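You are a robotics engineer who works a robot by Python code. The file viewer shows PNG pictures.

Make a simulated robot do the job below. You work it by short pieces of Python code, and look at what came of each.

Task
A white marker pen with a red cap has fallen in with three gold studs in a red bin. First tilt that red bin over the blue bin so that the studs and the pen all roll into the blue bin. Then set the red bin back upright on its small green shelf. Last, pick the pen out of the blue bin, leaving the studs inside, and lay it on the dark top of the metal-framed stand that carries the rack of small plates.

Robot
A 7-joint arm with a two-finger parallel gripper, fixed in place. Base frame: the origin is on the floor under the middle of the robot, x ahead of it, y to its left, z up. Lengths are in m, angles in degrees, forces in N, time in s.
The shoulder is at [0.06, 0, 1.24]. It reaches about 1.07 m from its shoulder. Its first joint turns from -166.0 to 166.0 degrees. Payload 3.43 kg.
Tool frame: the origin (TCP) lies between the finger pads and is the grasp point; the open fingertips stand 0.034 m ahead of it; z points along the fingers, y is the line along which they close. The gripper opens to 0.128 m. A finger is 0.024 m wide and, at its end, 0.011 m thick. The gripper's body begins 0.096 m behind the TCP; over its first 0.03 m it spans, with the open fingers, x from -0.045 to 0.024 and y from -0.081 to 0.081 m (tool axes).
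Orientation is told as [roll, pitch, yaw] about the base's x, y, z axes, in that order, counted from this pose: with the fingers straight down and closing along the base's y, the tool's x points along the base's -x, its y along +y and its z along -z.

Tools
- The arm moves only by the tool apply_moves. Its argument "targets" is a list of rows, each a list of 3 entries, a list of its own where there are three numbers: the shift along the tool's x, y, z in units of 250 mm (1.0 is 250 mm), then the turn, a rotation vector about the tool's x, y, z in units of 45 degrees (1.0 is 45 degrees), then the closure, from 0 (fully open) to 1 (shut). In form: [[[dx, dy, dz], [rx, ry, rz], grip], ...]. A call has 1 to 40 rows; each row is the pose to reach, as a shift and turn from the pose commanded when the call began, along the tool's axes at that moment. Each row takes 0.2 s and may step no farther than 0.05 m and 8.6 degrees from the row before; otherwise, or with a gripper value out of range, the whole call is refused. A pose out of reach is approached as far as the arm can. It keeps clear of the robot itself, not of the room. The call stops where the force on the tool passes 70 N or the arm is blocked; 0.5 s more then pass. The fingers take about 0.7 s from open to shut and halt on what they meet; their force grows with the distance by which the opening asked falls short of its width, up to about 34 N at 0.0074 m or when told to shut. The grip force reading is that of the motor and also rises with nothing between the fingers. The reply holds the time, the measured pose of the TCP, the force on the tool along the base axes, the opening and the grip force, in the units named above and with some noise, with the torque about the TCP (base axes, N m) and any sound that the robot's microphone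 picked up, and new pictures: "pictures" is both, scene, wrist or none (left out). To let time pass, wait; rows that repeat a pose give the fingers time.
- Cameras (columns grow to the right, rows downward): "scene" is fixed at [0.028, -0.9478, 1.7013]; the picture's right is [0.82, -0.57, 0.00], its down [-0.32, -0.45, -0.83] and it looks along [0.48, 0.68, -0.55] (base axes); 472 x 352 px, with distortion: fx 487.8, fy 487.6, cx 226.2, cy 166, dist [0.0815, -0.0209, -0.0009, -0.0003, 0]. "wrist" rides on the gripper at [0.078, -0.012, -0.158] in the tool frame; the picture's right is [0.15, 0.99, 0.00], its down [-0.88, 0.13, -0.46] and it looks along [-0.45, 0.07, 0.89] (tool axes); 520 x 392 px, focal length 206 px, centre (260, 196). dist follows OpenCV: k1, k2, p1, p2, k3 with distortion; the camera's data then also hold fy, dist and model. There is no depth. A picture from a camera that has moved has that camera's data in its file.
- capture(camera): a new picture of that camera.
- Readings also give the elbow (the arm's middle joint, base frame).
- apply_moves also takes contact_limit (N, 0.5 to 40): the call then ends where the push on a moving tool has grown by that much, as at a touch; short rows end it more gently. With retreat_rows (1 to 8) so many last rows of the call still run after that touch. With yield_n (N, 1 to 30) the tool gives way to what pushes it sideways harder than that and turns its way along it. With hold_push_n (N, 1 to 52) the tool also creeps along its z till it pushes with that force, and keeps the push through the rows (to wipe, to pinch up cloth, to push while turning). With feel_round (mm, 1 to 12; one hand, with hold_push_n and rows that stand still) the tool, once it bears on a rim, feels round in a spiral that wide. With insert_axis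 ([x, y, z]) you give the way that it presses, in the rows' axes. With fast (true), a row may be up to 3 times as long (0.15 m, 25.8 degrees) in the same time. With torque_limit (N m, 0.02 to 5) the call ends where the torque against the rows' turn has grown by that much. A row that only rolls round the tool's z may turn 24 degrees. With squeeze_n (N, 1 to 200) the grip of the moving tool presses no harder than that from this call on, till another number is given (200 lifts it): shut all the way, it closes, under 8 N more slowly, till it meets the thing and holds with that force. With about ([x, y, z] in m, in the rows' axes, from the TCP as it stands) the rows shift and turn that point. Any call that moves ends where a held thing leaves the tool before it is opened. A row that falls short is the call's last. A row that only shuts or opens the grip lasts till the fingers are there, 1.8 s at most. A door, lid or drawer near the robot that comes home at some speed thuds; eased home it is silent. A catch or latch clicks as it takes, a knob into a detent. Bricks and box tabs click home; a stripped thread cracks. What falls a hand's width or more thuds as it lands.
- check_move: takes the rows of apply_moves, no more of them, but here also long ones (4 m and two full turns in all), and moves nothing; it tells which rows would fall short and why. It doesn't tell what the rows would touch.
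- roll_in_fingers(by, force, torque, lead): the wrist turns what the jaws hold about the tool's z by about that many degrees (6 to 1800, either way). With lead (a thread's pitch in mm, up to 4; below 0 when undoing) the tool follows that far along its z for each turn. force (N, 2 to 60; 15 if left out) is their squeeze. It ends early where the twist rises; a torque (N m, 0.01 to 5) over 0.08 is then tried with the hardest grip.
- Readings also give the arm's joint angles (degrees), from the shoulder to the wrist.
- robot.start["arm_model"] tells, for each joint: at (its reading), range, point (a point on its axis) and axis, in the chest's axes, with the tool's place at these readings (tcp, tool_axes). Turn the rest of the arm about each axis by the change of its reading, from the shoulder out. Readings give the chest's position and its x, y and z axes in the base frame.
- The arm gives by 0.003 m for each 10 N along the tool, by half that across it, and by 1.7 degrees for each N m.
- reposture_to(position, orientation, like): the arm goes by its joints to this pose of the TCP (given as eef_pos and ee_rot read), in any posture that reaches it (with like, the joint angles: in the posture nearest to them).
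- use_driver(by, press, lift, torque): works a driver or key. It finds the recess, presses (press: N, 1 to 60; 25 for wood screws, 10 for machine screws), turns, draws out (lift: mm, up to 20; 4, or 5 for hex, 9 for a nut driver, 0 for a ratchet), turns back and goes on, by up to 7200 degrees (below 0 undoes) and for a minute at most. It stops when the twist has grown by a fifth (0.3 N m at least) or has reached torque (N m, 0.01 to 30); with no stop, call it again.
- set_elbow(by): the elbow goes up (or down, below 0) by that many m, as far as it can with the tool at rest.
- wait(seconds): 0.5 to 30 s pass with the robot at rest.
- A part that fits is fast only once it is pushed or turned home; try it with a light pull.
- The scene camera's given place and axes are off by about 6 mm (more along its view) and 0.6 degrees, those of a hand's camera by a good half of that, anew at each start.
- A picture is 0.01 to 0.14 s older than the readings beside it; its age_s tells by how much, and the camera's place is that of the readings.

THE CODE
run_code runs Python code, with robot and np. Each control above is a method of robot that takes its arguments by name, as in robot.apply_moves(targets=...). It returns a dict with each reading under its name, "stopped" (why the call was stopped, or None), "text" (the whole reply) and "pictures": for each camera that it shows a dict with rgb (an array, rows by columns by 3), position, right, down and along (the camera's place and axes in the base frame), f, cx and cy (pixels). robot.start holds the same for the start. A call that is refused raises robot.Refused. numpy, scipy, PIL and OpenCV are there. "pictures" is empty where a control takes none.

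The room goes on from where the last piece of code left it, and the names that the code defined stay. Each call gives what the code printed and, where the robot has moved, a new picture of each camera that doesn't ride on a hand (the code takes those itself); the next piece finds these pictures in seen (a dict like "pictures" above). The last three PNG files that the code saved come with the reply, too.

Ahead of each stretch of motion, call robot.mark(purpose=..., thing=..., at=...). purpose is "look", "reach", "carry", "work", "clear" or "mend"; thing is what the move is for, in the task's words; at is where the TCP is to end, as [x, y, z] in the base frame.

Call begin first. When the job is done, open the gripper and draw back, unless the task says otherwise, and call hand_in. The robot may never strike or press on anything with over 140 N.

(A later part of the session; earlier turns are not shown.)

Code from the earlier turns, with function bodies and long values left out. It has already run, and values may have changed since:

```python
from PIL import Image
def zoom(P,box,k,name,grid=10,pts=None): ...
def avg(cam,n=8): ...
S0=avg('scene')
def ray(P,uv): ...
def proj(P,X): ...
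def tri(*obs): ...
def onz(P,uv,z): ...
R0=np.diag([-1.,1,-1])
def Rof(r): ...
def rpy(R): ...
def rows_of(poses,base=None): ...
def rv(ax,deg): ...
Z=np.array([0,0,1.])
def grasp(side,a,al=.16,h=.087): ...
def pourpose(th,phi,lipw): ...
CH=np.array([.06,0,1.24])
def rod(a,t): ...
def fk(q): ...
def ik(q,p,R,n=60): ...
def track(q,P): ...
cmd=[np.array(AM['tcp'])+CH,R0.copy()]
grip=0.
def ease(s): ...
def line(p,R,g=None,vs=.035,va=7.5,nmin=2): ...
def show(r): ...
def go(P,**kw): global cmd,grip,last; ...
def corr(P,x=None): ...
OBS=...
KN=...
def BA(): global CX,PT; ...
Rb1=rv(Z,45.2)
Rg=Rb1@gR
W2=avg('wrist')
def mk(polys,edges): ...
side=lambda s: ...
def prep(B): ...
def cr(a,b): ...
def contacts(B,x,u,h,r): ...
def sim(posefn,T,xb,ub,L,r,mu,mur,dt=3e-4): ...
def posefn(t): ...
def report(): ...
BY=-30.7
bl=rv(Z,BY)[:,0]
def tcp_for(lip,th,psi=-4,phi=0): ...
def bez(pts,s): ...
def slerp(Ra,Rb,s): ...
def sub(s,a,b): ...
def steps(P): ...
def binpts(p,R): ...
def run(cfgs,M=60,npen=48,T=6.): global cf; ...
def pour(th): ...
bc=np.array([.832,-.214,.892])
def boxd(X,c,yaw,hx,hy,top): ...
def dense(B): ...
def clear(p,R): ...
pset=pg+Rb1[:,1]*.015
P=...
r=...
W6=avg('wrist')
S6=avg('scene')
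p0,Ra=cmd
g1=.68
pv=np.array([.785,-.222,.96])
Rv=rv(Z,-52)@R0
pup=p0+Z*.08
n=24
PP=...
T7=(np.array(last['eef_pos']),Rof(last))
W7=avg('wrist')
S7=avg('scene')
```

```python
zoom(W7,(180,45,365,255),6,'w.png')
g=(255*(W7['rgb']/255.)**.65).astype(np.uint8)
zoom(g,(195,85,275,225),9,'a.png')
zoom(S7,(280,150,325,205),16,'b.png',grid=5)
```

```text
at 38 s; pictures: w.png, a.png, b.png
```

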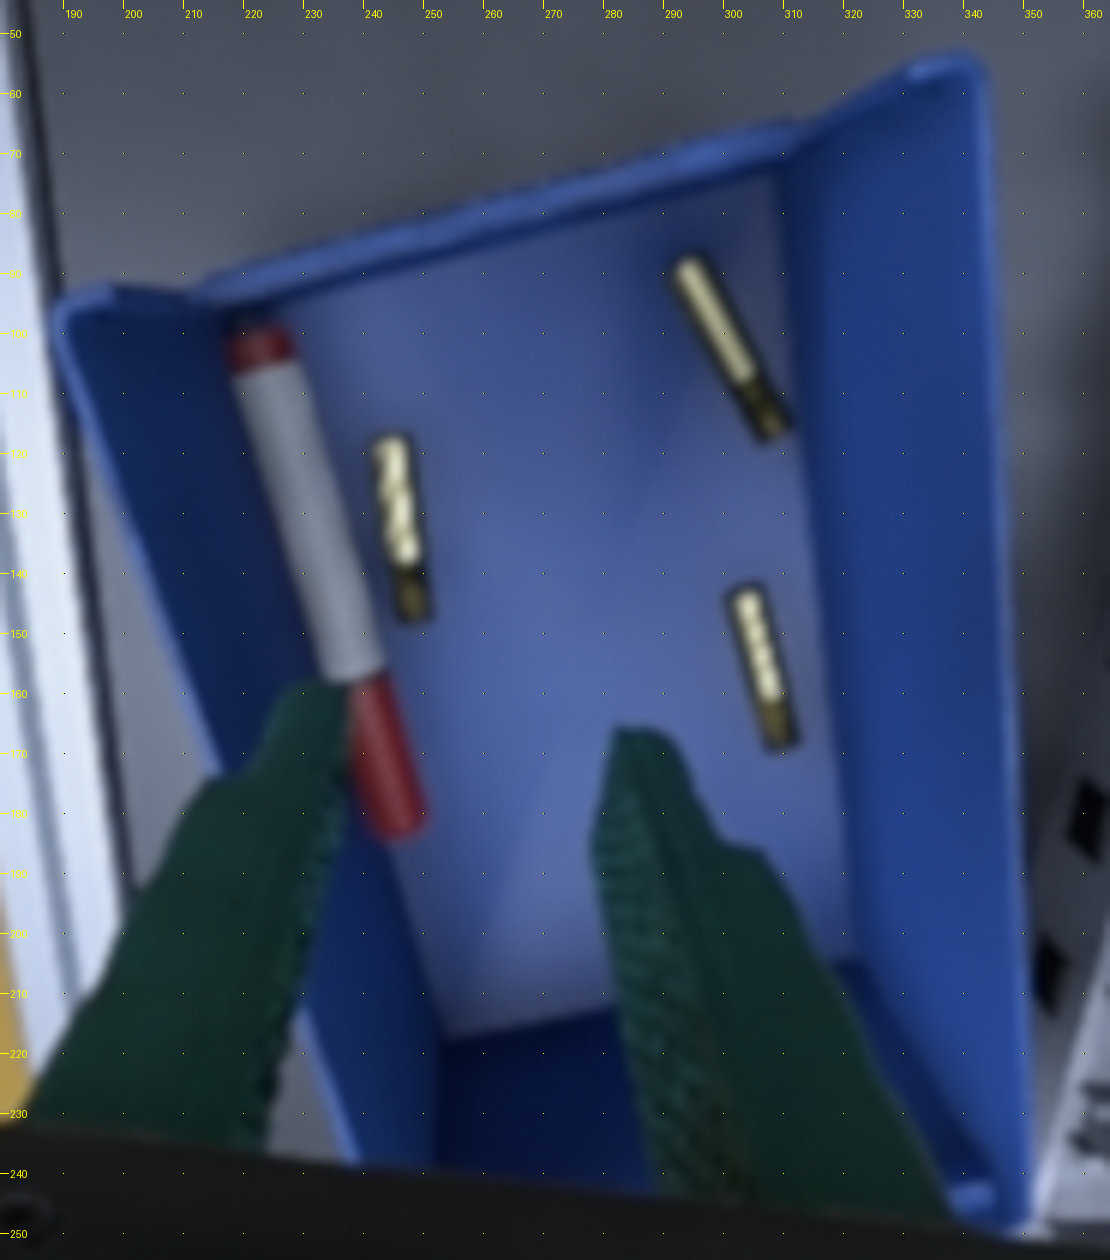

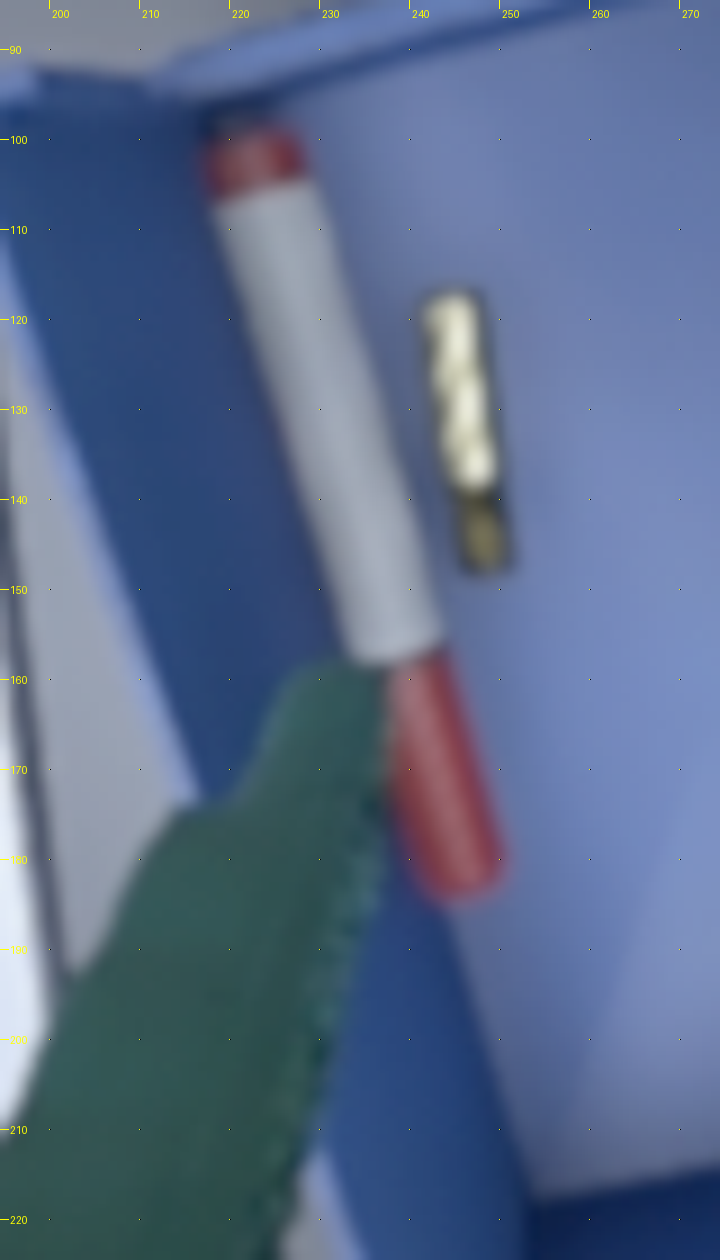

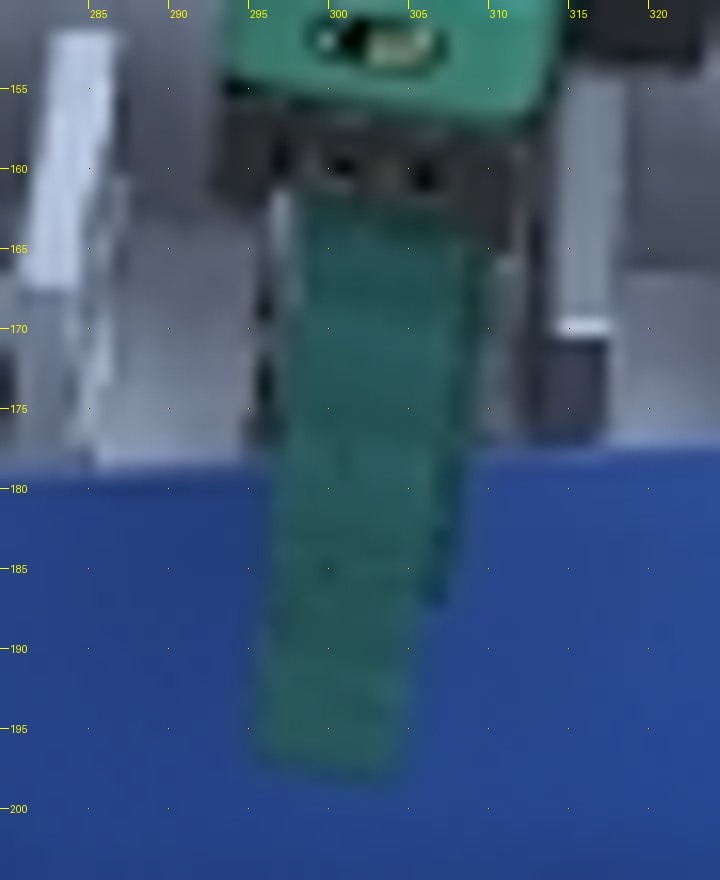

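```python
print(proj(corr(S7),[T7[0]+T7[1]@np.array([x,-.0204-.011,.034]) for x in (.012,0,-.012)]))
KN.append((S7,(299.6,198),T7[0]+T7[1]@np.array([0,-.0204-.010,.034]),.7))
OBS['bNL']=[(S0,(272.3,212.3)),(W7,(188.3,95.3))]
OBS['bFL']=[(S0,(265.5,180.3)),(W7,(343,52.5))]
OBS['bFR']=[(S0,(344.7,176.3)),(W7,(352,249.5))]
OBS['sq1']=[(S0,(255.3,184.9)),(W7,(401.7,29.7))]
OBS['lowF']=[(S0,(265.3,197.5)),(W7,(314,66))]
BA()
Rbl=rv(Z,BY);ob=np.array([bc[0],bc[1],0])
inb=lambda X:(np.array(X)-ob)@Rbl
for k in ['bNL','bFL','bFR','lowF','blue bl','standBL','standFL','standFLin','rackL','sq1']: print(k,PT[k],inb(PT[k]))
c=corr(W7)
for k,uv,z in [('floor NR',(253.7,217.5),.778),('floor FR',(323,204.3),.778),('floor FL',(309.5,73),.778),('floor N',(243.5,185),.778),('floor L',(227,95.5),.778),
 ('pen tail',(222.2,99.3),.787),('pen w',(223.8,105.5),.787),('pen j',(238.5,157.8),.787),('pen cap',(246,183),.787),
 ('pen l',(224.3,130),.787),('pen r',(235.3,126.8),.787),('cap l',(239,178),.787),('cap r',(249,175),.787),
 ('stud a',(244.3,117),.783),('stud b',(248.7,148),.783),('rim in',(193.7,110),.892),('rim in',(216.8,172),.892),('rim in',(231,213),.892),('rim in',(239.8,238),.892),('rim out',(214,173),.892),('rim far in',(345,150),.892)]: print(k,inb(onz(c,uv,z)))
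# finger profile in the tool frame (plane x=+0.012)
def ontool(c,T,uv,x=.012):
    o,d=ray(c,uv);o=T[1].T@(o-T[0]);d=T[1].T@d;return o+d*(x-o[0])/d[0]
for uv in [(282,165.3),(290,166.3),(293,169),(297,179),(300,184),(307,186.5),(313,195),(325,218),(338,244),(238,159),(230,158),(226,160),(223,168),(219.5,173.5),(214,174),(208,183),(196,205),(184,231)]: print(uv,ontool(c,T7,uv))
```

```text
[[295.5853 196.4963]
 [300.122  197.3576]
 [304.6824 198.2235]]
[ 0.0023  0.0011 -0.0239 -0.0072  0.002  -0.0064  0.0007  0.0031  0.0036
 -0.0037  0.0054  0.0043] 0.5854529544007987 [ 0.645   0.123   0.8673  0.1404  0.1622  0.1301 -0.3463 -0.0483  0.9376
  0.0669  0.4676 -0.7868]
bNL [ 0.6906 -0.2224  0.8979] [-0.1173 -0.0795  0.8979]
bFL [ 0.764  -0.0966  0.8973] [-0.1184  0.0663  0.8973]
bFR [ 0.9641 -0.2133  0.899 ] [0.1132 0.0681 0.899 ]
lowF [ 0.7594 -0.1092  0.8446] [-0.116   0.053   0.8446]
blue bl [ 0.696  -0.2223  0.7746] [-0.1127 -0.0765  0.7746]
standBL [0.8359 0.1956 0.7782] [-0.2058  0.3542  0.7782]
standFL [ 0.501  -0.1418  0.7751] [-0.3215 -0.1069  0.7751]
standFLin [ 0.5534 -0.1403  0.7782] [-0.2772 -0.0788  0.7782]
rackL [0.7813 0.0278 0.7754] [-0.167   0.1821  0.7754]
sq1 [ 0.8062 -0.0016  0.806 ] [-0.1306  0.1695  0.806 ]
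floor NR [ 0.1075 -0.0729  0.778 ]
floor FR [0.1086 0.0621 0.778 ]
floor FL [-0.1112  0.0621  0.778 ]
floor N [ 0.0356 -0.0742  0.778 ]
floor L [-0.1099 -0.0602  0.778 ]
pen tail [-0.1066 -0.0672  0.787 ]
pen w [-0.0982 -0.0675  0.787 ]
pen j [-0.0174 -0.0678  0.787 ]
pen cap [ 0.0291 -0.0673  0.787 ]
pen l [-0.0649 -0.0772  0.787 ]
pen r [-0.0656 -0.0594  0.787 ]
cap l [ 0.0173 -0.0767  0.787 ]
cap r [ 0.0158 -0.0585  0.787 ]
stud a [-0.0758 -0.0426  0.783 ]
stud b [-0.0283 -0.0479  0.783 ]
rim in [-0.1037 -0.0811  0.892 ]
rim in [-0.0352 -0.0795  0.892 ]
rim in [ 0.0221 -0.0795  0.892 ]
rim in [ 0.0635 -0.0794  0.892 ]
rim out [-0.0348 -0.0831  0.892 ]
rim far in [-0.0277  0.0665  0.892 ]
(282, 165.3) [0.012  0.0223 0.0402]
(290, 166.3) [0.012  0.0304 0.0406]
(293, 169) [0.012  0.0324 0.0336]
(297, 179) [0.012  0.032  0.0085]
(300, 184) [ 0.012   0.0328 -0.0018]
(307, 186.5) [ 0.012   0.0379 -0.005 ]
(313, 195) [ 0.012   0.0393 -0.0196]
(325, 218) [ 0.012   0.0393 -0.0502]
(338, 244) [ 0.012   0.039  -0.0739]
(238, 159) [ 0.012  -0.0215  0.0406]
(230, 158) [ 0.012  -0.0293  0.0402]
(226, 160) [ 0.012  -0.0321  0.0326]
(223, 168) [ 0.012  -0.0316  0.0106]
(219.5, 173.5) [ 0.012  -0.0324 -0.0024]
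(214, 174) [ 0.012  -0.0362 -0.0049]
(208, 183) [ 0.012  -0.037  -0.0225]
(196, 205) [ 0.012  -0.0372 -0.0533]
(184, 231) [ 0.012  -0.0363 -0.0772]
at 38 s; pictures: none, as the robot has not moved
```

```python
print(inb(tri((corr(S0),(339.3,208.5)),(corr(W7),(323,204.3)))[0]))
def Rtool(la,lw,yaw=0):  # lean along the wall, away from it, yaw in the blue bin's frame
    return Rbl@rv(Z,yaw)@rv([1,0,0],-lw)@rv([0,1,0],-la)@R0
wld=lambda q:ob+Rbl@np.array(q,float)
wo=.032;go_=1-wo/.128
FR=np.array([.012,-(wo/2+.0055),.023])
def hand(p,R,w):
    o={}
    f=lambda L:inb(p+np.array(L)@R.T)
    tips=f([(x,s*y,.034) for x in (.012,-.012) for s in (1,-1) for y in (w/2,w/2+.011)])
    o['tip z']=tips[:,2].min()
    out=f([(x,-(w/2+t),z) for x in (.012,-.012) for t,z in ((.011,.034),(.018,-.004),(.018,-.096))])
    o['wall gap']=(out[:,1]-np.interp(out[:,2],[.778,.898],[-.0758,-.079])).min()
    body=f([(x,y,-.096) for x in (.024,-.045) for y in np.linspace(-.081,.081,82)])
    m=(np.abs(body[:,1]+.081)<.004)|(np.abs(body[:,1]-.067)<.004)
    o['rim gap']=body[m,2].min()-.898 if m.any() else 1
    o['reach']=np.linalg.norm(p-.251*R[:,2]-CH)
    return {k:round(float(v),4) for k,v in o.items()}
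for la in (10,12,14):
    R=Rtool(la,8);p=wld([.038,-.0655,.796])-R@FR
    print(la,R[:,2]@Rbl,hand(p,R,wo),robot.check_move(targets=rows_of([(p+Z*.1,R,go_),(p,R,go_)]))['text'])
```

```text
[0.1091 0.0619 0.7833]
10 [ 0.1736 -0.1371 -0.9752] {'tip z': 0.7785, 'wall gap': 0.0029, 'rim gap': 0.0161, 'reach': 0.8211} every row is in reach
12 [ 0.2079 -0.1361 -0.9686] {'tip z': 0.7786, 'wall gap': 0.0028, 'rim gap': 0.0149, 'reach': 0.8124} every row is in reach
14 [ 0.2419 -0.135  -0.9609] {'tip z': 0.7787, 'wall gap': 0.0028, 'rim gap': 0.0133, 'reach': 0.8039} every row is in reach
at 38 s; pictures: scene
```

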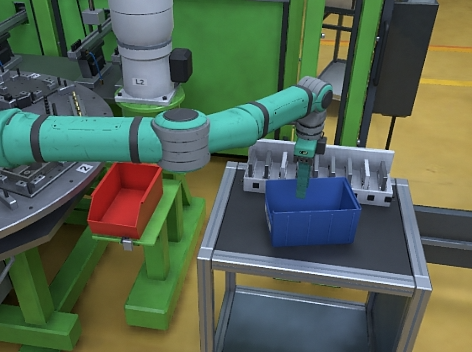

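```python
Rs=Rtool(12,8);ps=wld([.038,-.0625,.822])-Rs@FR
p0,Ra=cmd;n=12
P=[(bez([p0,ps+Z*.09-bl*.015,ps],s),slerp(Ra,Rs,sub(t,0,.7)),grip+(go_-grip)*min(1,t*6)) for t in np.arange(1,n+1)/n for s in [ease(t)]]
print(steps(P),min(hand(p,R,.128*(1-g))['wall gap'] for p,R,g in P),max(hand(p,R,wo)['reach'] for p,R,g in P))
t=robot.check_move(targets=rows_of(P))['text'];print(t)
assert 'every row' in t
robot.mark(purpose="reach",thing="marker pen",at=(ps-Z*.022).tolist())
go(P)
T8=(np.array(last['eef_pos']),Rof(last))
W8=avg('wrist');S8=avg('scene')
gam=lambda P:(255*(P['rgb']/255.)**.7).astype(np.uint8)
zoom(gam(W8),(160,0,460,280),4,'w.png')
zoom(gam(W8),(210,90,310,210),10,'a.png')
```

```text
(np.float64(0.01797278370798706), np.float64(4.6605577429801235)) 0.0065 0.8078
every row is in reach
{'stopped': None, 'time': 41.0, 'eef_pos': [0.8518, -0.2705, 0.8453], 'ee_rot': [-8.4, -11.9, -29.2], 'wrist_force': [0.0, 0.4, -1.0], 'wrist_torque': [0.05, -0.01, 0.03], 'gripper_width': 0.0316, 'finger_force': 0.0, 'joint angles': [31.0, 82.6, -103.9, 33.4, -96.6, 71.1, -143.6], 'elbow': [0.448, -0.1898, 1.1717]}
  > joints allow a turn about the tool's z of: [320.0, -20.0]
  cmd [ 0.8514 -0.2694  0.8438] [ -8.1763 -11.8815 -29.0056]
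at 41 s; pictures: scene, w.png, a.png
```

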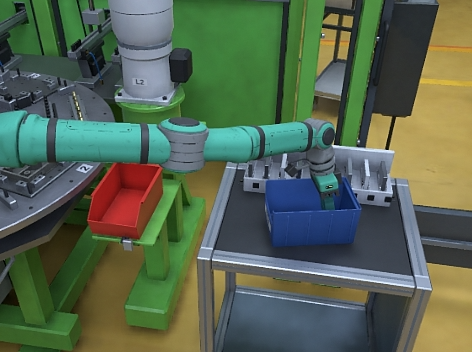

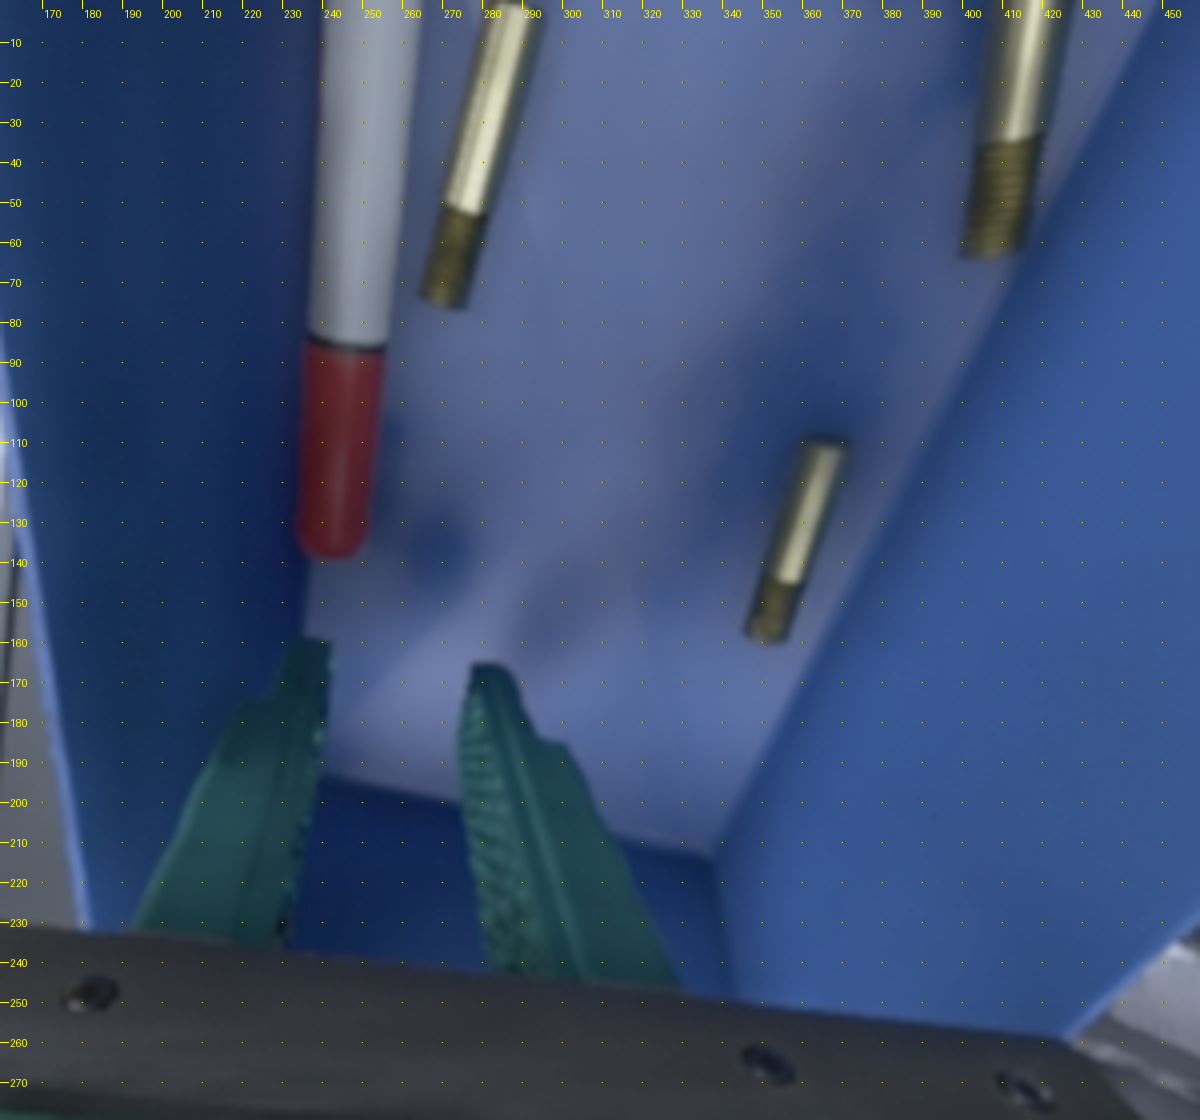

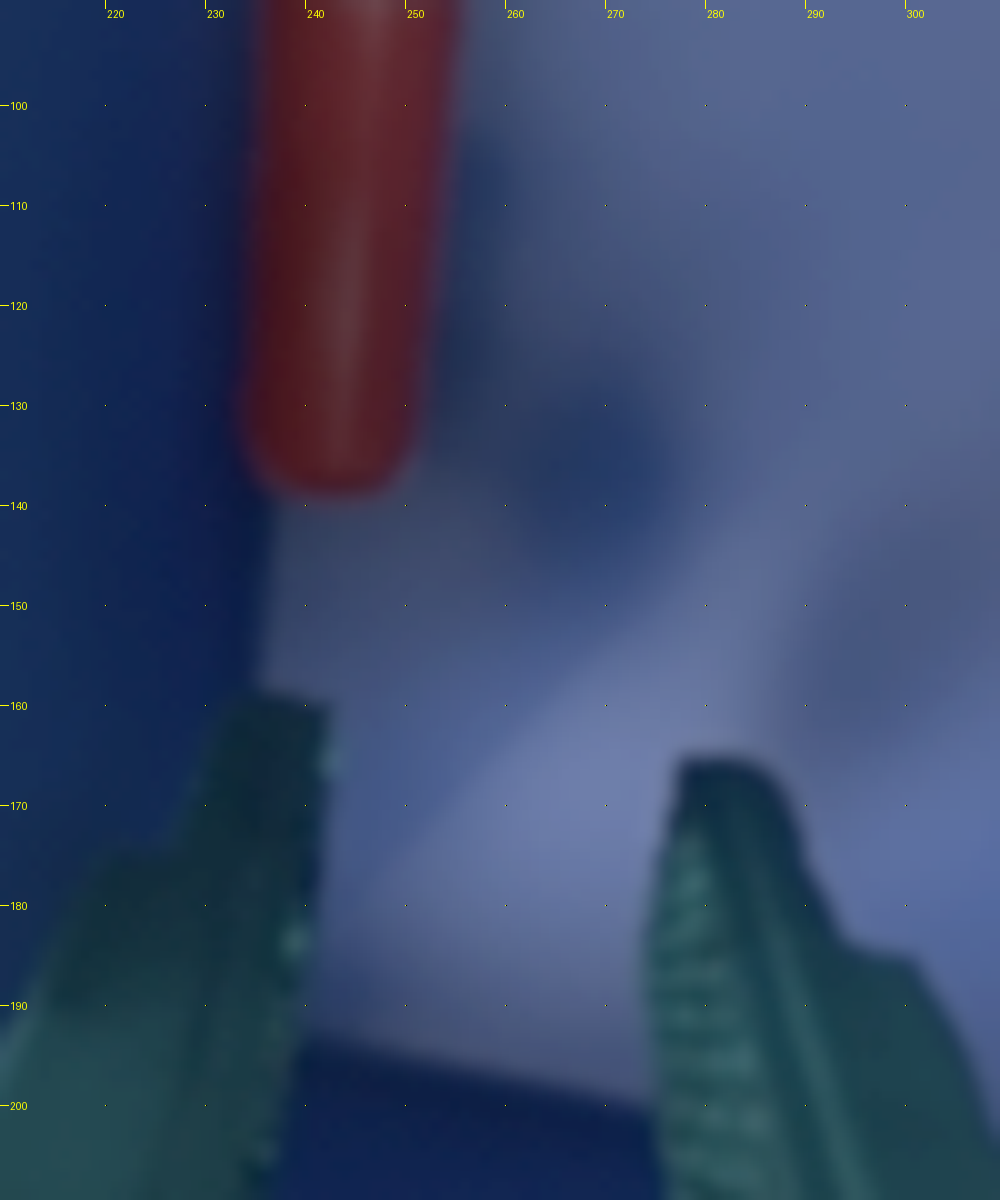

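```python
OBS['flFR']=[(W7,(323,204.3)),(W8,(338,214))]
OBS['sA j']=[(W7,(247.2,139.2)),(W8,(275.7,52.7))]
OBS['sB j']=[(W7,(307.8,161.3)),(W8,(356,145.5))]
OBS['sC j']=[(W7,(303.7,108.3)),(W8,(412,34.5))]
OBS['pen j']=[(W7,(238.7,157.9)),(W8,(246,86))]
BA()
for k in ['flFR','sA j','sB j','sC j','pen j','bNL','blue bl']: print(k,inb(PT[k]),tri(*[(corr(P_),uv) for P_,uv in OBS[k]])[1])
c=corr(W8)
for zf in (.778,.782):
  print(zf)
  for k,uv,dz in [('cap end top',(242.3,139.3),.015),('cap l',(234.2,120),.009),('cap r',(252.3,122),.009),('w l',(238.2,40),.009),('w r',(260.8,43),.009),('floor edge',(235.8,150),0)]: print('  ',k,inb(onz(c,uv,zf+dz)))
  print('   tail',inb(onz(corr(W7),(222.2,99),zf+.009)),'front',inb(onz(corr(W7),(227,95.5),zf)),'lip',inb(onz(corr(W7),(227,92),.8446)))
print('rim',inb(onz(c,(182.5,230),.898)),inb(onz(c,(170,150),.898)))
print('ref',inb(T8[0]+T8[1]@FR))
print(proj(c,[T8[0]+T8[1]@np.array([.012,s*.0158,.034]) for s in (1,-1)]))
```

```text
[ 0.0022  0.0011 -0.0243 -0.0071  0.0021 -0.0061  0.0008  0.0034  0.0036
 -0.0034  0.005   0.0046] 0.569241312718077 [ 0.6379  0.1711  0.8636  0.1958  0.1658  0.1721 -0.3928 -0.2129  0.9082
 -0.083   0.4264 -0.8073]
flFR [0.1075 0.0616 0.7802] [0.0, 0.0]
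sA j [-0.0447 -0.0455  0.7952] [0.0, 0.0]
sB j [0.0149 0.0425 0.7879] [0.0004, 0.0004]
sC j [-0.0685  0.0459  0.7859] [0.0006, 0.0006]
pen j [-0.0161 -0.0681  0.7838] [0.0, 0.0]
bNL [-0.1172 -0.0795  0.8979] [0.0011, 0.0011]
blue bl [-0.1128 -0.0768  0.7747] [0.0005, 0.0005, 0.0005]
0.778
   cap end top [ 0.0298 -0.0653  0.793 ]
   cap l [ 0.0147 -0.0761  0.787 ]
   cap r [ 0.0131 -0.0583  0.787 ]
   w l [-0.0478 -0.0768  0.787 ]
   w r [-0.0485 -0.0588  0.787 ]
   floor edge [ 0.0508 -0.0745  0.778 ]
   tail [-0.1069 -0.0671  0.787 ] front [-0.1098 -0.0603  0.778 ] lip [-0.1127 -0.0499  0.8446]
0.782
   cap end top [ 0.028  -0.0645  0.797 ]
   cap l [ 0.0132 -0.0751  0.791 ]
   cap r [ 0.0117 -0.0577  0.791 ]
   w l [-0.048  -0.0758  0.791 ]
   w r [-0.0487 -0.0582  0.791 ]
   floor edge [ 0.0487 -0.0736  0.782 ]
   tail [-0.1069 -0.0665  0.791 ] front [-0.1098 -0.0597  0.782 ] lip [-0.1127 -0.0499  0.8446]
rim [ 0.0538 -0.0793  0.898 ] [-0.0054 -0.0796  0.898 ]
ref [ 0.0388 -0.0633  0.8236]
[[275.4093 164.2125]
 [242.7839 159.6327]]
at 41 s; pictures: none, as the robot has not moved
```

```python
def refpose(q,yaw=0,la=12,lw=8,g=None):
    R=Rtool(la,lw,yaw);return (wld(q)-R@FR,R,go_ if g is None else g)
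P=[refpose(q) for q in [(.0375,-.0635,.816),(.0365,-.0645,.807),(.035,-.065,.799),(.031,-.065,.7968),(.0275,-.065,.7968),(.025,-.0648,.7968)]]
for s in np.linspace(0,1,9)[1:]:
    ga=15*s
    P.append(refpose((-.110+.1365*np.cos(np.radians(ga))-.0015-.003*s,-.0648+.1365*np.sin(np.radians(ga)),.7968+.0015*s),ga))
print(steps(P),[hand(p,R,wo) for p,R,g in P[2::4]])
t=robot.check_move(targets=rows_of(P))['text'];print(t);assert 'every row' in t
robot.mark(purpose="work",thing="marker pen",at=P[-1][0].tolist())
go(P,contact_limit=7)
T9=(np.array(last['eef_pos']),Rof(last))
W9=avg('wrist');S9=avg('scene')
zoom(gam(W9),(160,0,460,280),4,'w.png')
print('ref',inb(T9[0]+T9[1]@FR))
```

```text
(np.float64(0.009110433579144206), np.float64(1.8750000000000047)) [{'tip z': 0.7816, 'wall gap': 0.0034, 'rim gap': 0.0179, 'reach': 0.8091}, {'tip z': 0.7796, 'wall gap': 0.0078, 'rim gap': 0.0164, 'reach': 0.7987}, {'tip z': 0.7803, 'wall gap': 0.025, 'rim gap': -0.0017, 'reach': 0.7918}]
every row is in reach
{'stopped': None, 'time': 44.6, 'eef_pos': [0.8458, -0.227, 0.8189], 'ee_rot': [-8.3, -11.8, -13.9], 'wrist_force': [0.4, 0.5, -0.8], 'wrist_torque': [-0.01, 0.02, -0.01], 'gripper_width': 0.0316, 'finger_force': 0.1, 'joint angles': [35.0, 82.1, -105.5, 46.2, -98.7, 66.8, -149.0], 'elbow': [0.4326, -0.2114, 1.1703]}
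  > joints allow a turn about the tool's z of: [320.0, -20.0]
  cmd [ 0.8453 -0.2262  0.8201] [ -8.1763 -11.8815 -14.0056]
ref [ 0.0182 -0.0299  0.7972]
at 45 s; pictures: scene, w.png
```

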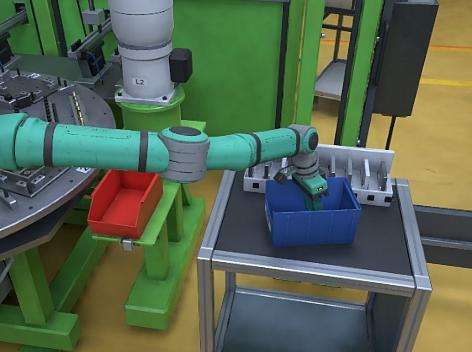

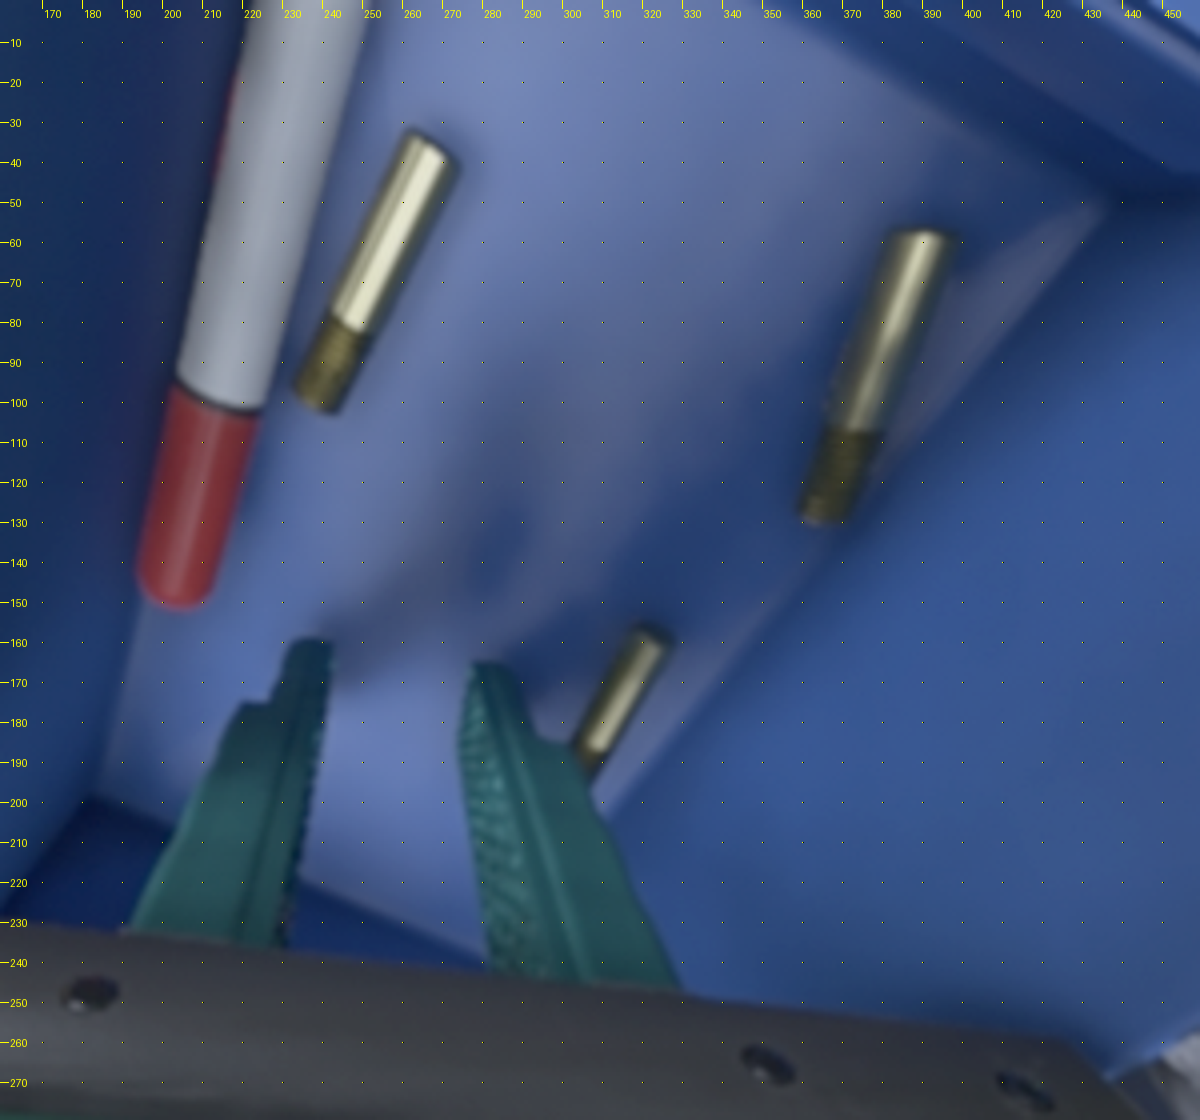

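```python
c=corr(W9);zf=.779
for k,uv,dz in [('cap end top',(202.5,151.5),.015),('cap l',(195.3,130),.009),('cap r',(215,134.5),.009),('j',(212.5,99.5),.018),('w l',(214,42),.009),('w r',(239,50),.009),('floor edge',(191.5,165),0),('floor NR',(183.5,198),0),('floor FL',(436,51),0),('floor far',(330,180),0),('front',(370,12),0),('sA j',(246.5,80.5),.009),('sC j',(373,107),.009)]: print('  ',k,inb(onz(c,uv,zf+dz)))
print(hand(*T9,wo))
zoom(gam(W9),(0,0,520,300),3,'w.png',grid=20)
Image.fromarray(np.hstack([S8['rgb'][130:260,250:380],S9['rgb'][130:260,250:380]])).resize((1560,780),Image.BICUBIC).save('a.png')
d=np.abs(S9['rgb'].astype(int)-S0['rgb']).sum(2)
Image.fromarray(np.clip(d*3,0,255).astype(np.uint8)[130:270,230:400]).resize((850,700)).save('b.png')
```

```text
cap end top [ 0.0236 -0.063   0.794 ]
   cap l [ 0.01   -0.0755  0.788 ]
   cap r [ 0.0056 -0.0579  0.788 ]
   j [-0.0251 -0.0652  0.797 ]
   w l [-0.0581 -0.0762  0.788 ]
   w r [-0.061  -0.0586  0.788 ]
   floor edge [ 0.055  -0.0741  0.779 ]
   floor NR [ 0.1067 -0.0742  0.779 ]
   floor FL [-0.1118  0.0584  0.779 ]
   floor far [0.0013 0.0585 0.779 ]
   front [-0.111   0.0085  0.779 ]
   sA j [-0.0459 -0.0472  0.788 ]
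   sC j [-0.0696  0.0441  0.788 ]
{'tip z': 0.7797, 'wall gap': 0.0373, 'rim gap': -0.0019, 'reach': 0.7869}
at 45 s; pictures: w.png, a.png, b.png
```

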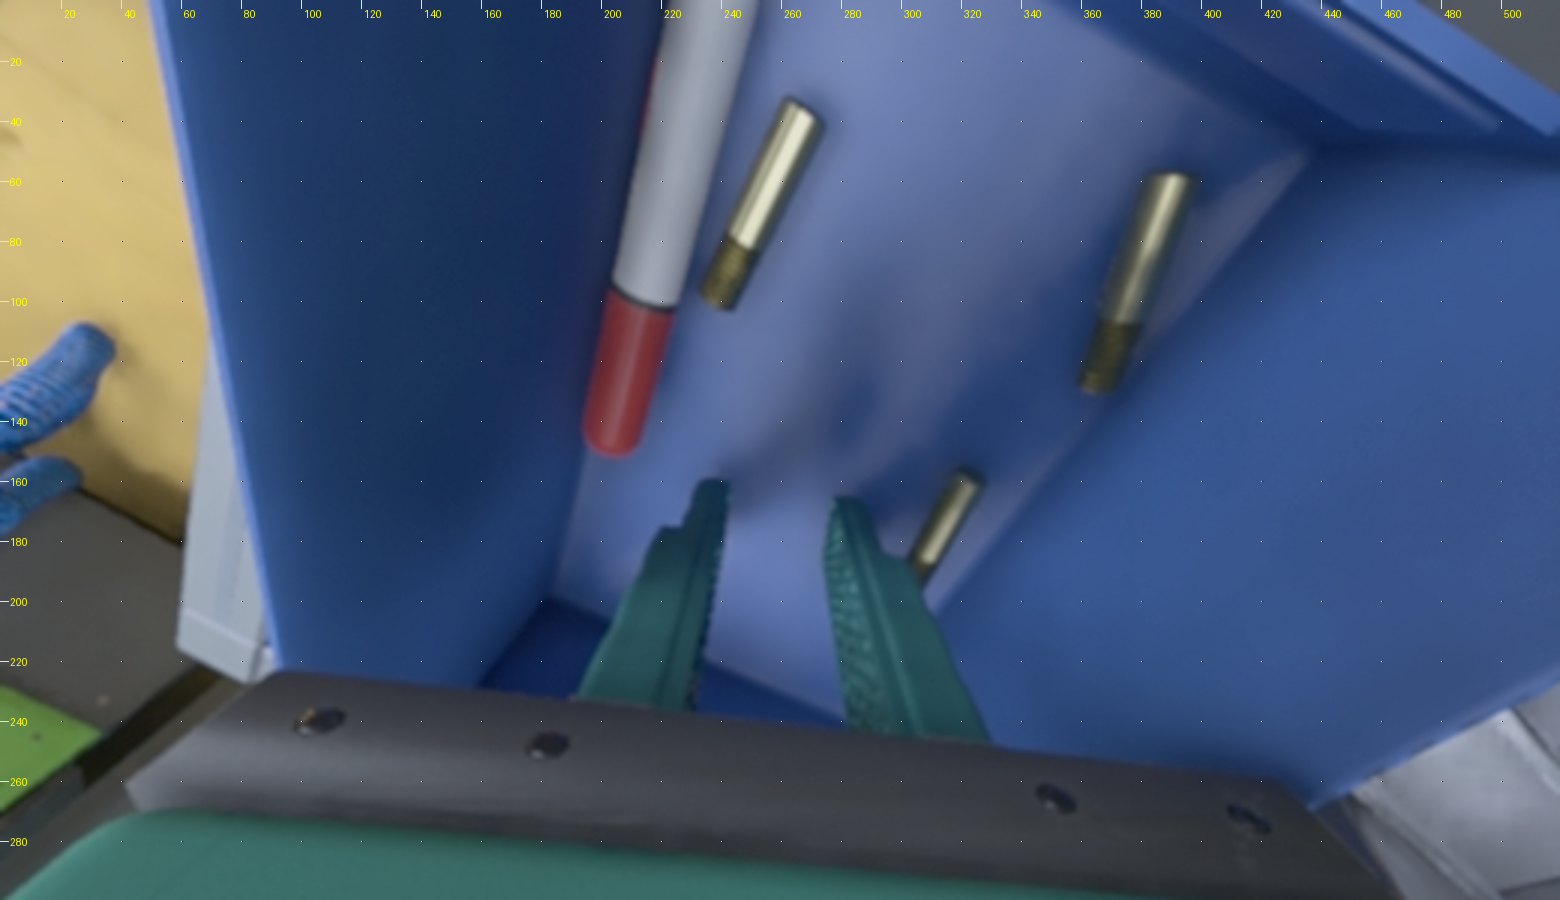

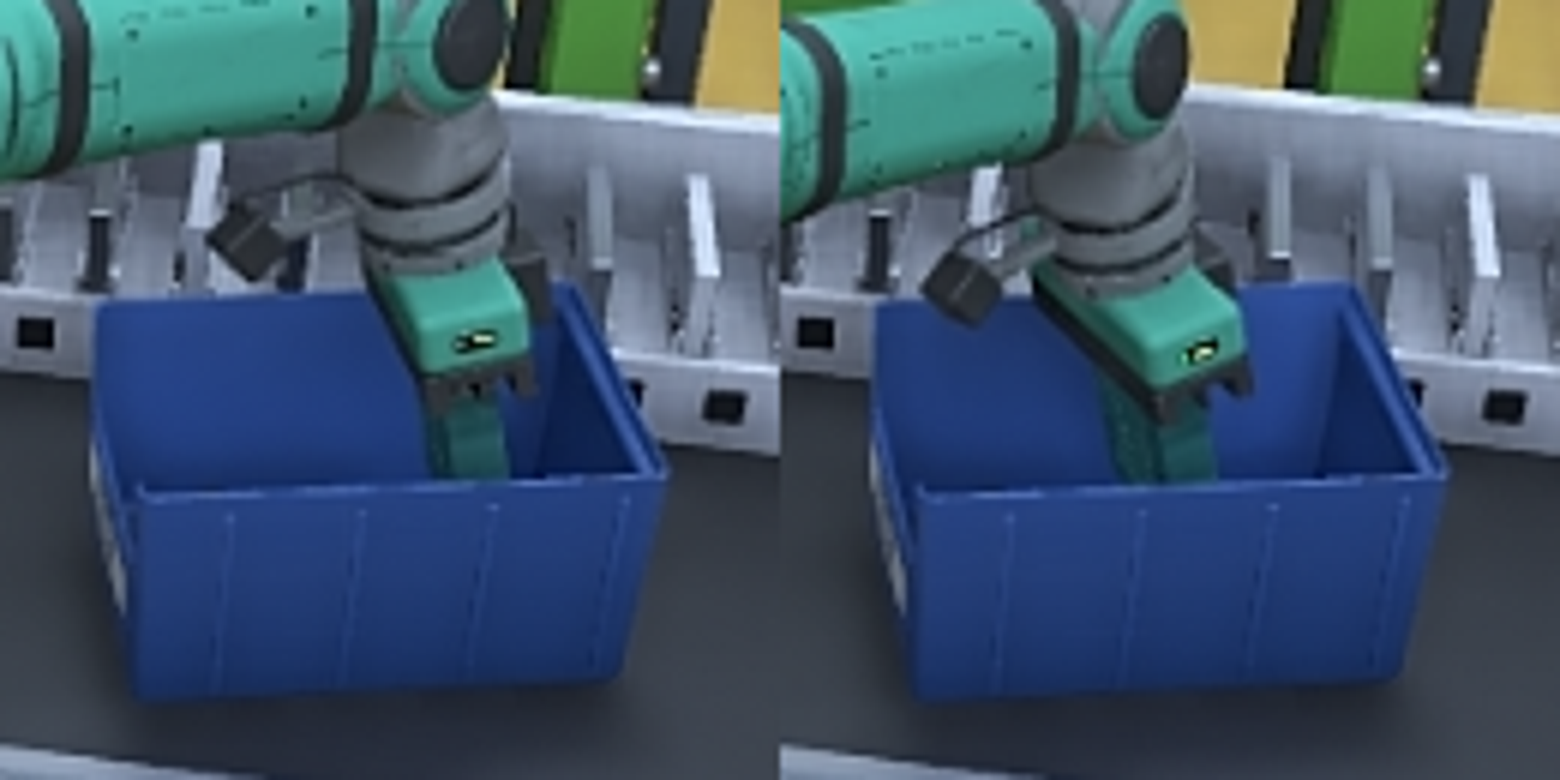

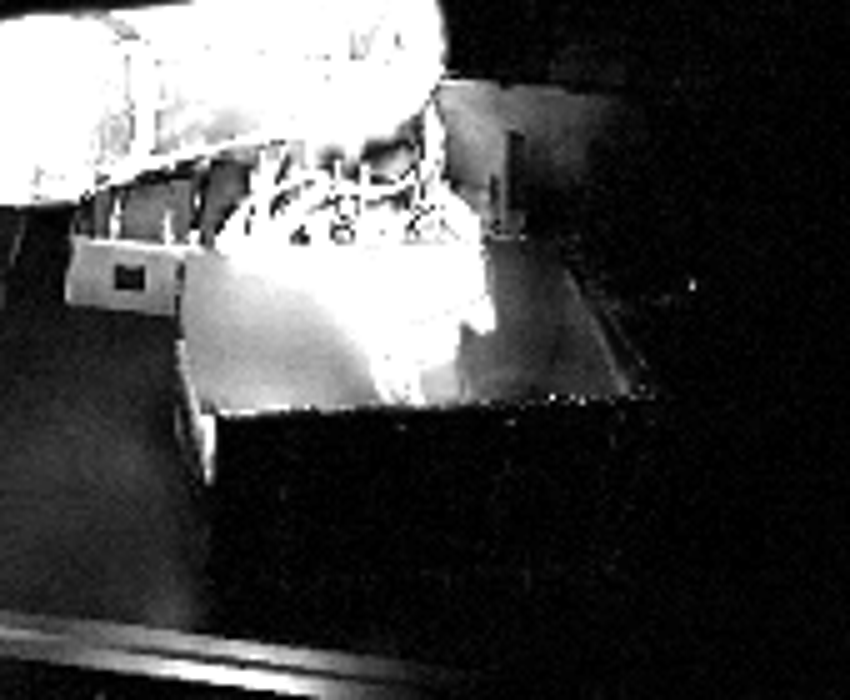

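```python
FE=np.array([.012,-wo/2,.023])
def Rt2(la,lw,yaw): return Rbl@rv([1,0,0],-lw)@rv([0,1,0],-la)@rv(Z,yaw)@R0
def ep(q,la=9,lw=8,yaw=24,g=None):
    R=Rt2(la,lw,yaw);return (wld(q)-R@FE,R,go_ if g is None else g)
print('edge now',inb(cmd[0]+cmd[1]@FE),cmd[1][:,2]@Rbl)
P=[ep((.021,-.028,.798),13,5,16),ep((.028,-.038,.799),11.5,5.5,19),ep((.032,-.051,.799),10,7,22),ep((.032,-.0605,.798),9,8,24),ep((.029,-.063,.797))]
P2=[ep((.025,-.063,.797)),ep((.022,-.063,.797)),ep((.0205,-.059,.7975),9,7),ep((.019,-.054,.798),9,6)]
print(steps(P+P2))
for p,R,g in P+P2: print(hand(p,R,wo))
print(robot.check_move(targets=rows_of(P+P2))['text'])
```

```text
edge now [ 0.0159 -0.0242  0.7975] [ 0.2361 -0.0777 -0.9686]
(np.float64(0.012726523035350578), np.float64(3.895847211364361))
{'tip z': 0.7811, 'wall gap': 0.0343, 'rim gap': -0.0009, 'reach': 0.7924}
{'tip z': 0.7816, 'wall gap': 0.0248, 'rim gap': 0.0131, 'reach': 0.8023}
{'tip z': 0.7806, 'wall gap': 0.013, 'rim gap': 0.0073, 'reach': 0.8103}
{'tip z': 0.7791, 'wall gap': 0.0042, 'rim gap': 0.0028, 'reach': 0.8133}
{'tip z': 0.7781, 'wall gap': 0.0017, 'rim gap': 0.0018, 'reach': 0.81}
{'tip z': 0.7781, 'wall gap': 0.0017, 'rim gap': 0.0018, 'reach': 0.8062}
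{'tip z': 0.7781, 'wall gap': 0.0017, 'rim gap': 0.0018, 'reach': 0.8034}
{'tip z': 0.7792, 'wall gap': 0.0052, 'rim gap': 0.0045, 'reach': 0.8015}
{'tip z': 0.7804, 'wall gap': 0.0097, 'rim gap': 0.0072, 'reach': 0.7999}
every row is in reach
at 45 s; pictures: scene
```

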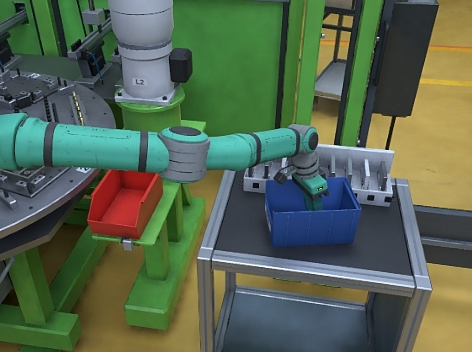

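```python
up=lambda P,d:[(p+Z*d,R,g) for p,R,g in P]
P=up(P+P2,.0025)
robot.mark(purpose="mend",thing="marker pen",at=P[-1][0].tolist())
go(P,contact_limit=7)
T10=(np.array(last['eef_pos']),Rof(last))
W10=avg('wrist');S10=avg('scene')
zoom(gam(W10),(160,0,460,280),4,'w.png')
print('edge',inb(T10[0]+T10[1]@FE))
d=np.abs(S10['rgb'].astype(int)-S0['rgb']).sum(2)
Image.fromarray(np.clip(d*3,0,255).astype(np.uint8)[130:270,230:400]).resize((850,700)).save('b.png')
```

```text
{'stopped': None, 'time': 47.7, 'eef_pos': [0.8328, -0.2525, 0.8225], 'ee_rot': [-9.4, -5.5, -5.7], 'wrist_force': [-0.6, 0.2, -0.3], 'wrist_torque': [-0.02, -0.01, -0.01], 'gripper_width': 0.0316, 'finger_force': 0.1, 'joint angles': [33.7, 81.8, -104.4, 39.2, -94.9, 71.4, -165.0], 'elbow': [0.4387, -0.204, 1.1675]}
  > joints allow a turn about the tool's z of: [340.0, 0.0]
  cmd [ 0.8326 -0.2518  0.8217] [-9.1816 -5.7168 -5.7679]
edge [ 0.0195 -0.0546  0.8014]
at 48 s; pictures: scene, w.png, b.png
```

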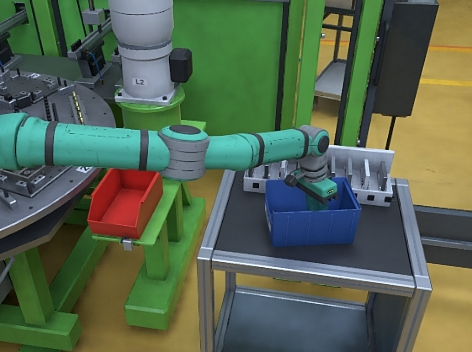

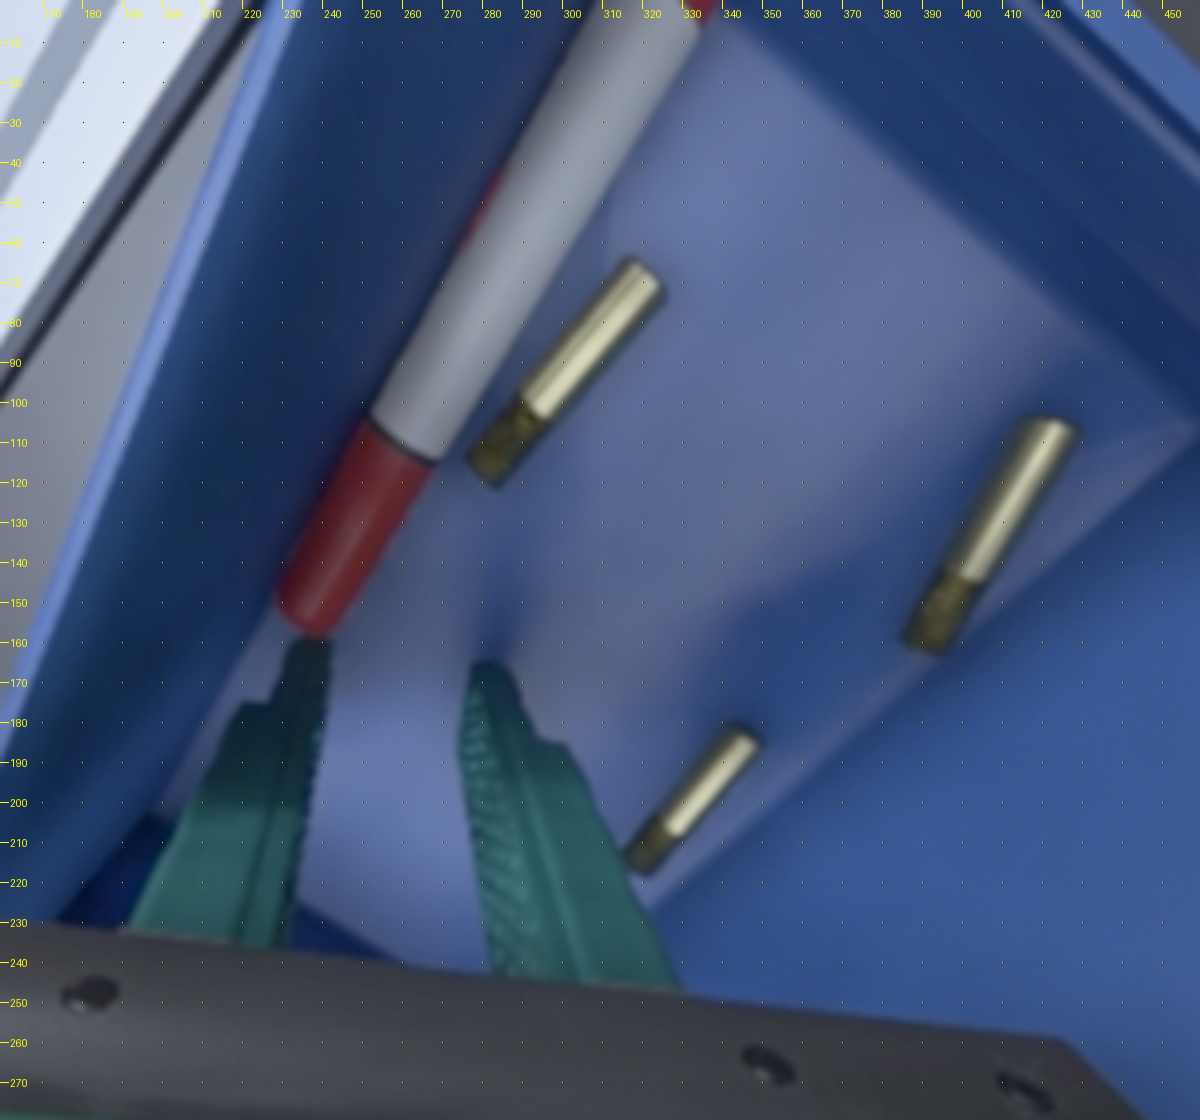

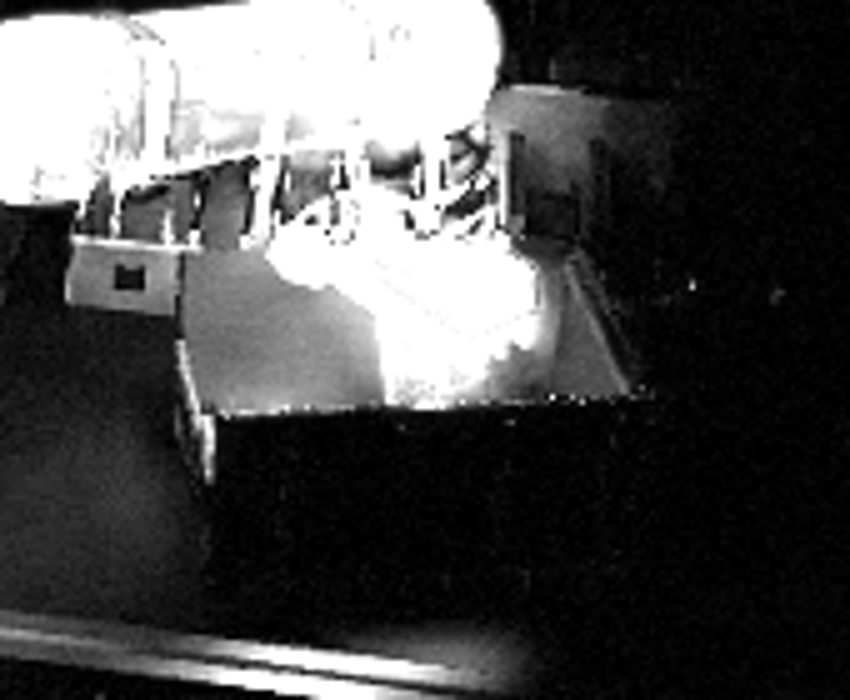

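```python
c=corr(W10);zf=.779
for k,uv,dz in [('cap end top',(233.5,156.5),.015),('cap l',(236.5,131),.009),('cap r',(253,140.5),.009),('j',(259,110.5),.018),('w l',(268.5,72),.009),('w r',(288,83),.009),('floor edge',(215,175),0),('floor NR',(197,203),0),('floor FL',(458,107),0),('front',(380,40),0),('sA j',(293,101.7),.009),('sC j',(400.5,144),.009)]: print('  ',k,inb(onz(c,uv,zf+dz)))
print('W8 j',inb(onz(corr(W8),(246,86),zf+.018)))
zoom(gam(W10),(210,120,300,200),12,'a.png',grid=5,pts=proj(c,[T10[0]+T10[1]@np.array([.012,s*y,z]) for s in (1,-1) for y in (.0158,.0268) for z in (.034,.023)]))
zoom(gam(W10),(260,0,380,70),9,'b.png')
zoom(gam(W2),(280,120,390,220),9,'c.png')
```

```text
cap end top [ 0.0213 -0.0633  0.794 ]
   cap l [ 0.0013 -0.073   0.788 ]
   cap r [-0.0002 -0.0561  0.788 ]
   j [-0.027  -0.0646  0.797 ]
   w l [-0.0524 -0.0739  0.788 ]
   w r [-0.0545 -0.0569  0.788 ]
   floor edge [ 0.0598 -0.0709  0.779 ]
   floor NR [ 0.108  -0.0728  0.779 ]
   floor FL [-0.1112  0.0605  0.779 ]
   front [-0.1102 -0.019   0.779 ]
   sA j [-0.0461 -0.0457  0.788 ]
   sC j [-0.0692  0.0462  0.788 ]
W8 j [-0.0189 -0.0654  0.797 ]
at 48 s; pictures: a.png, b.png, c.png
```

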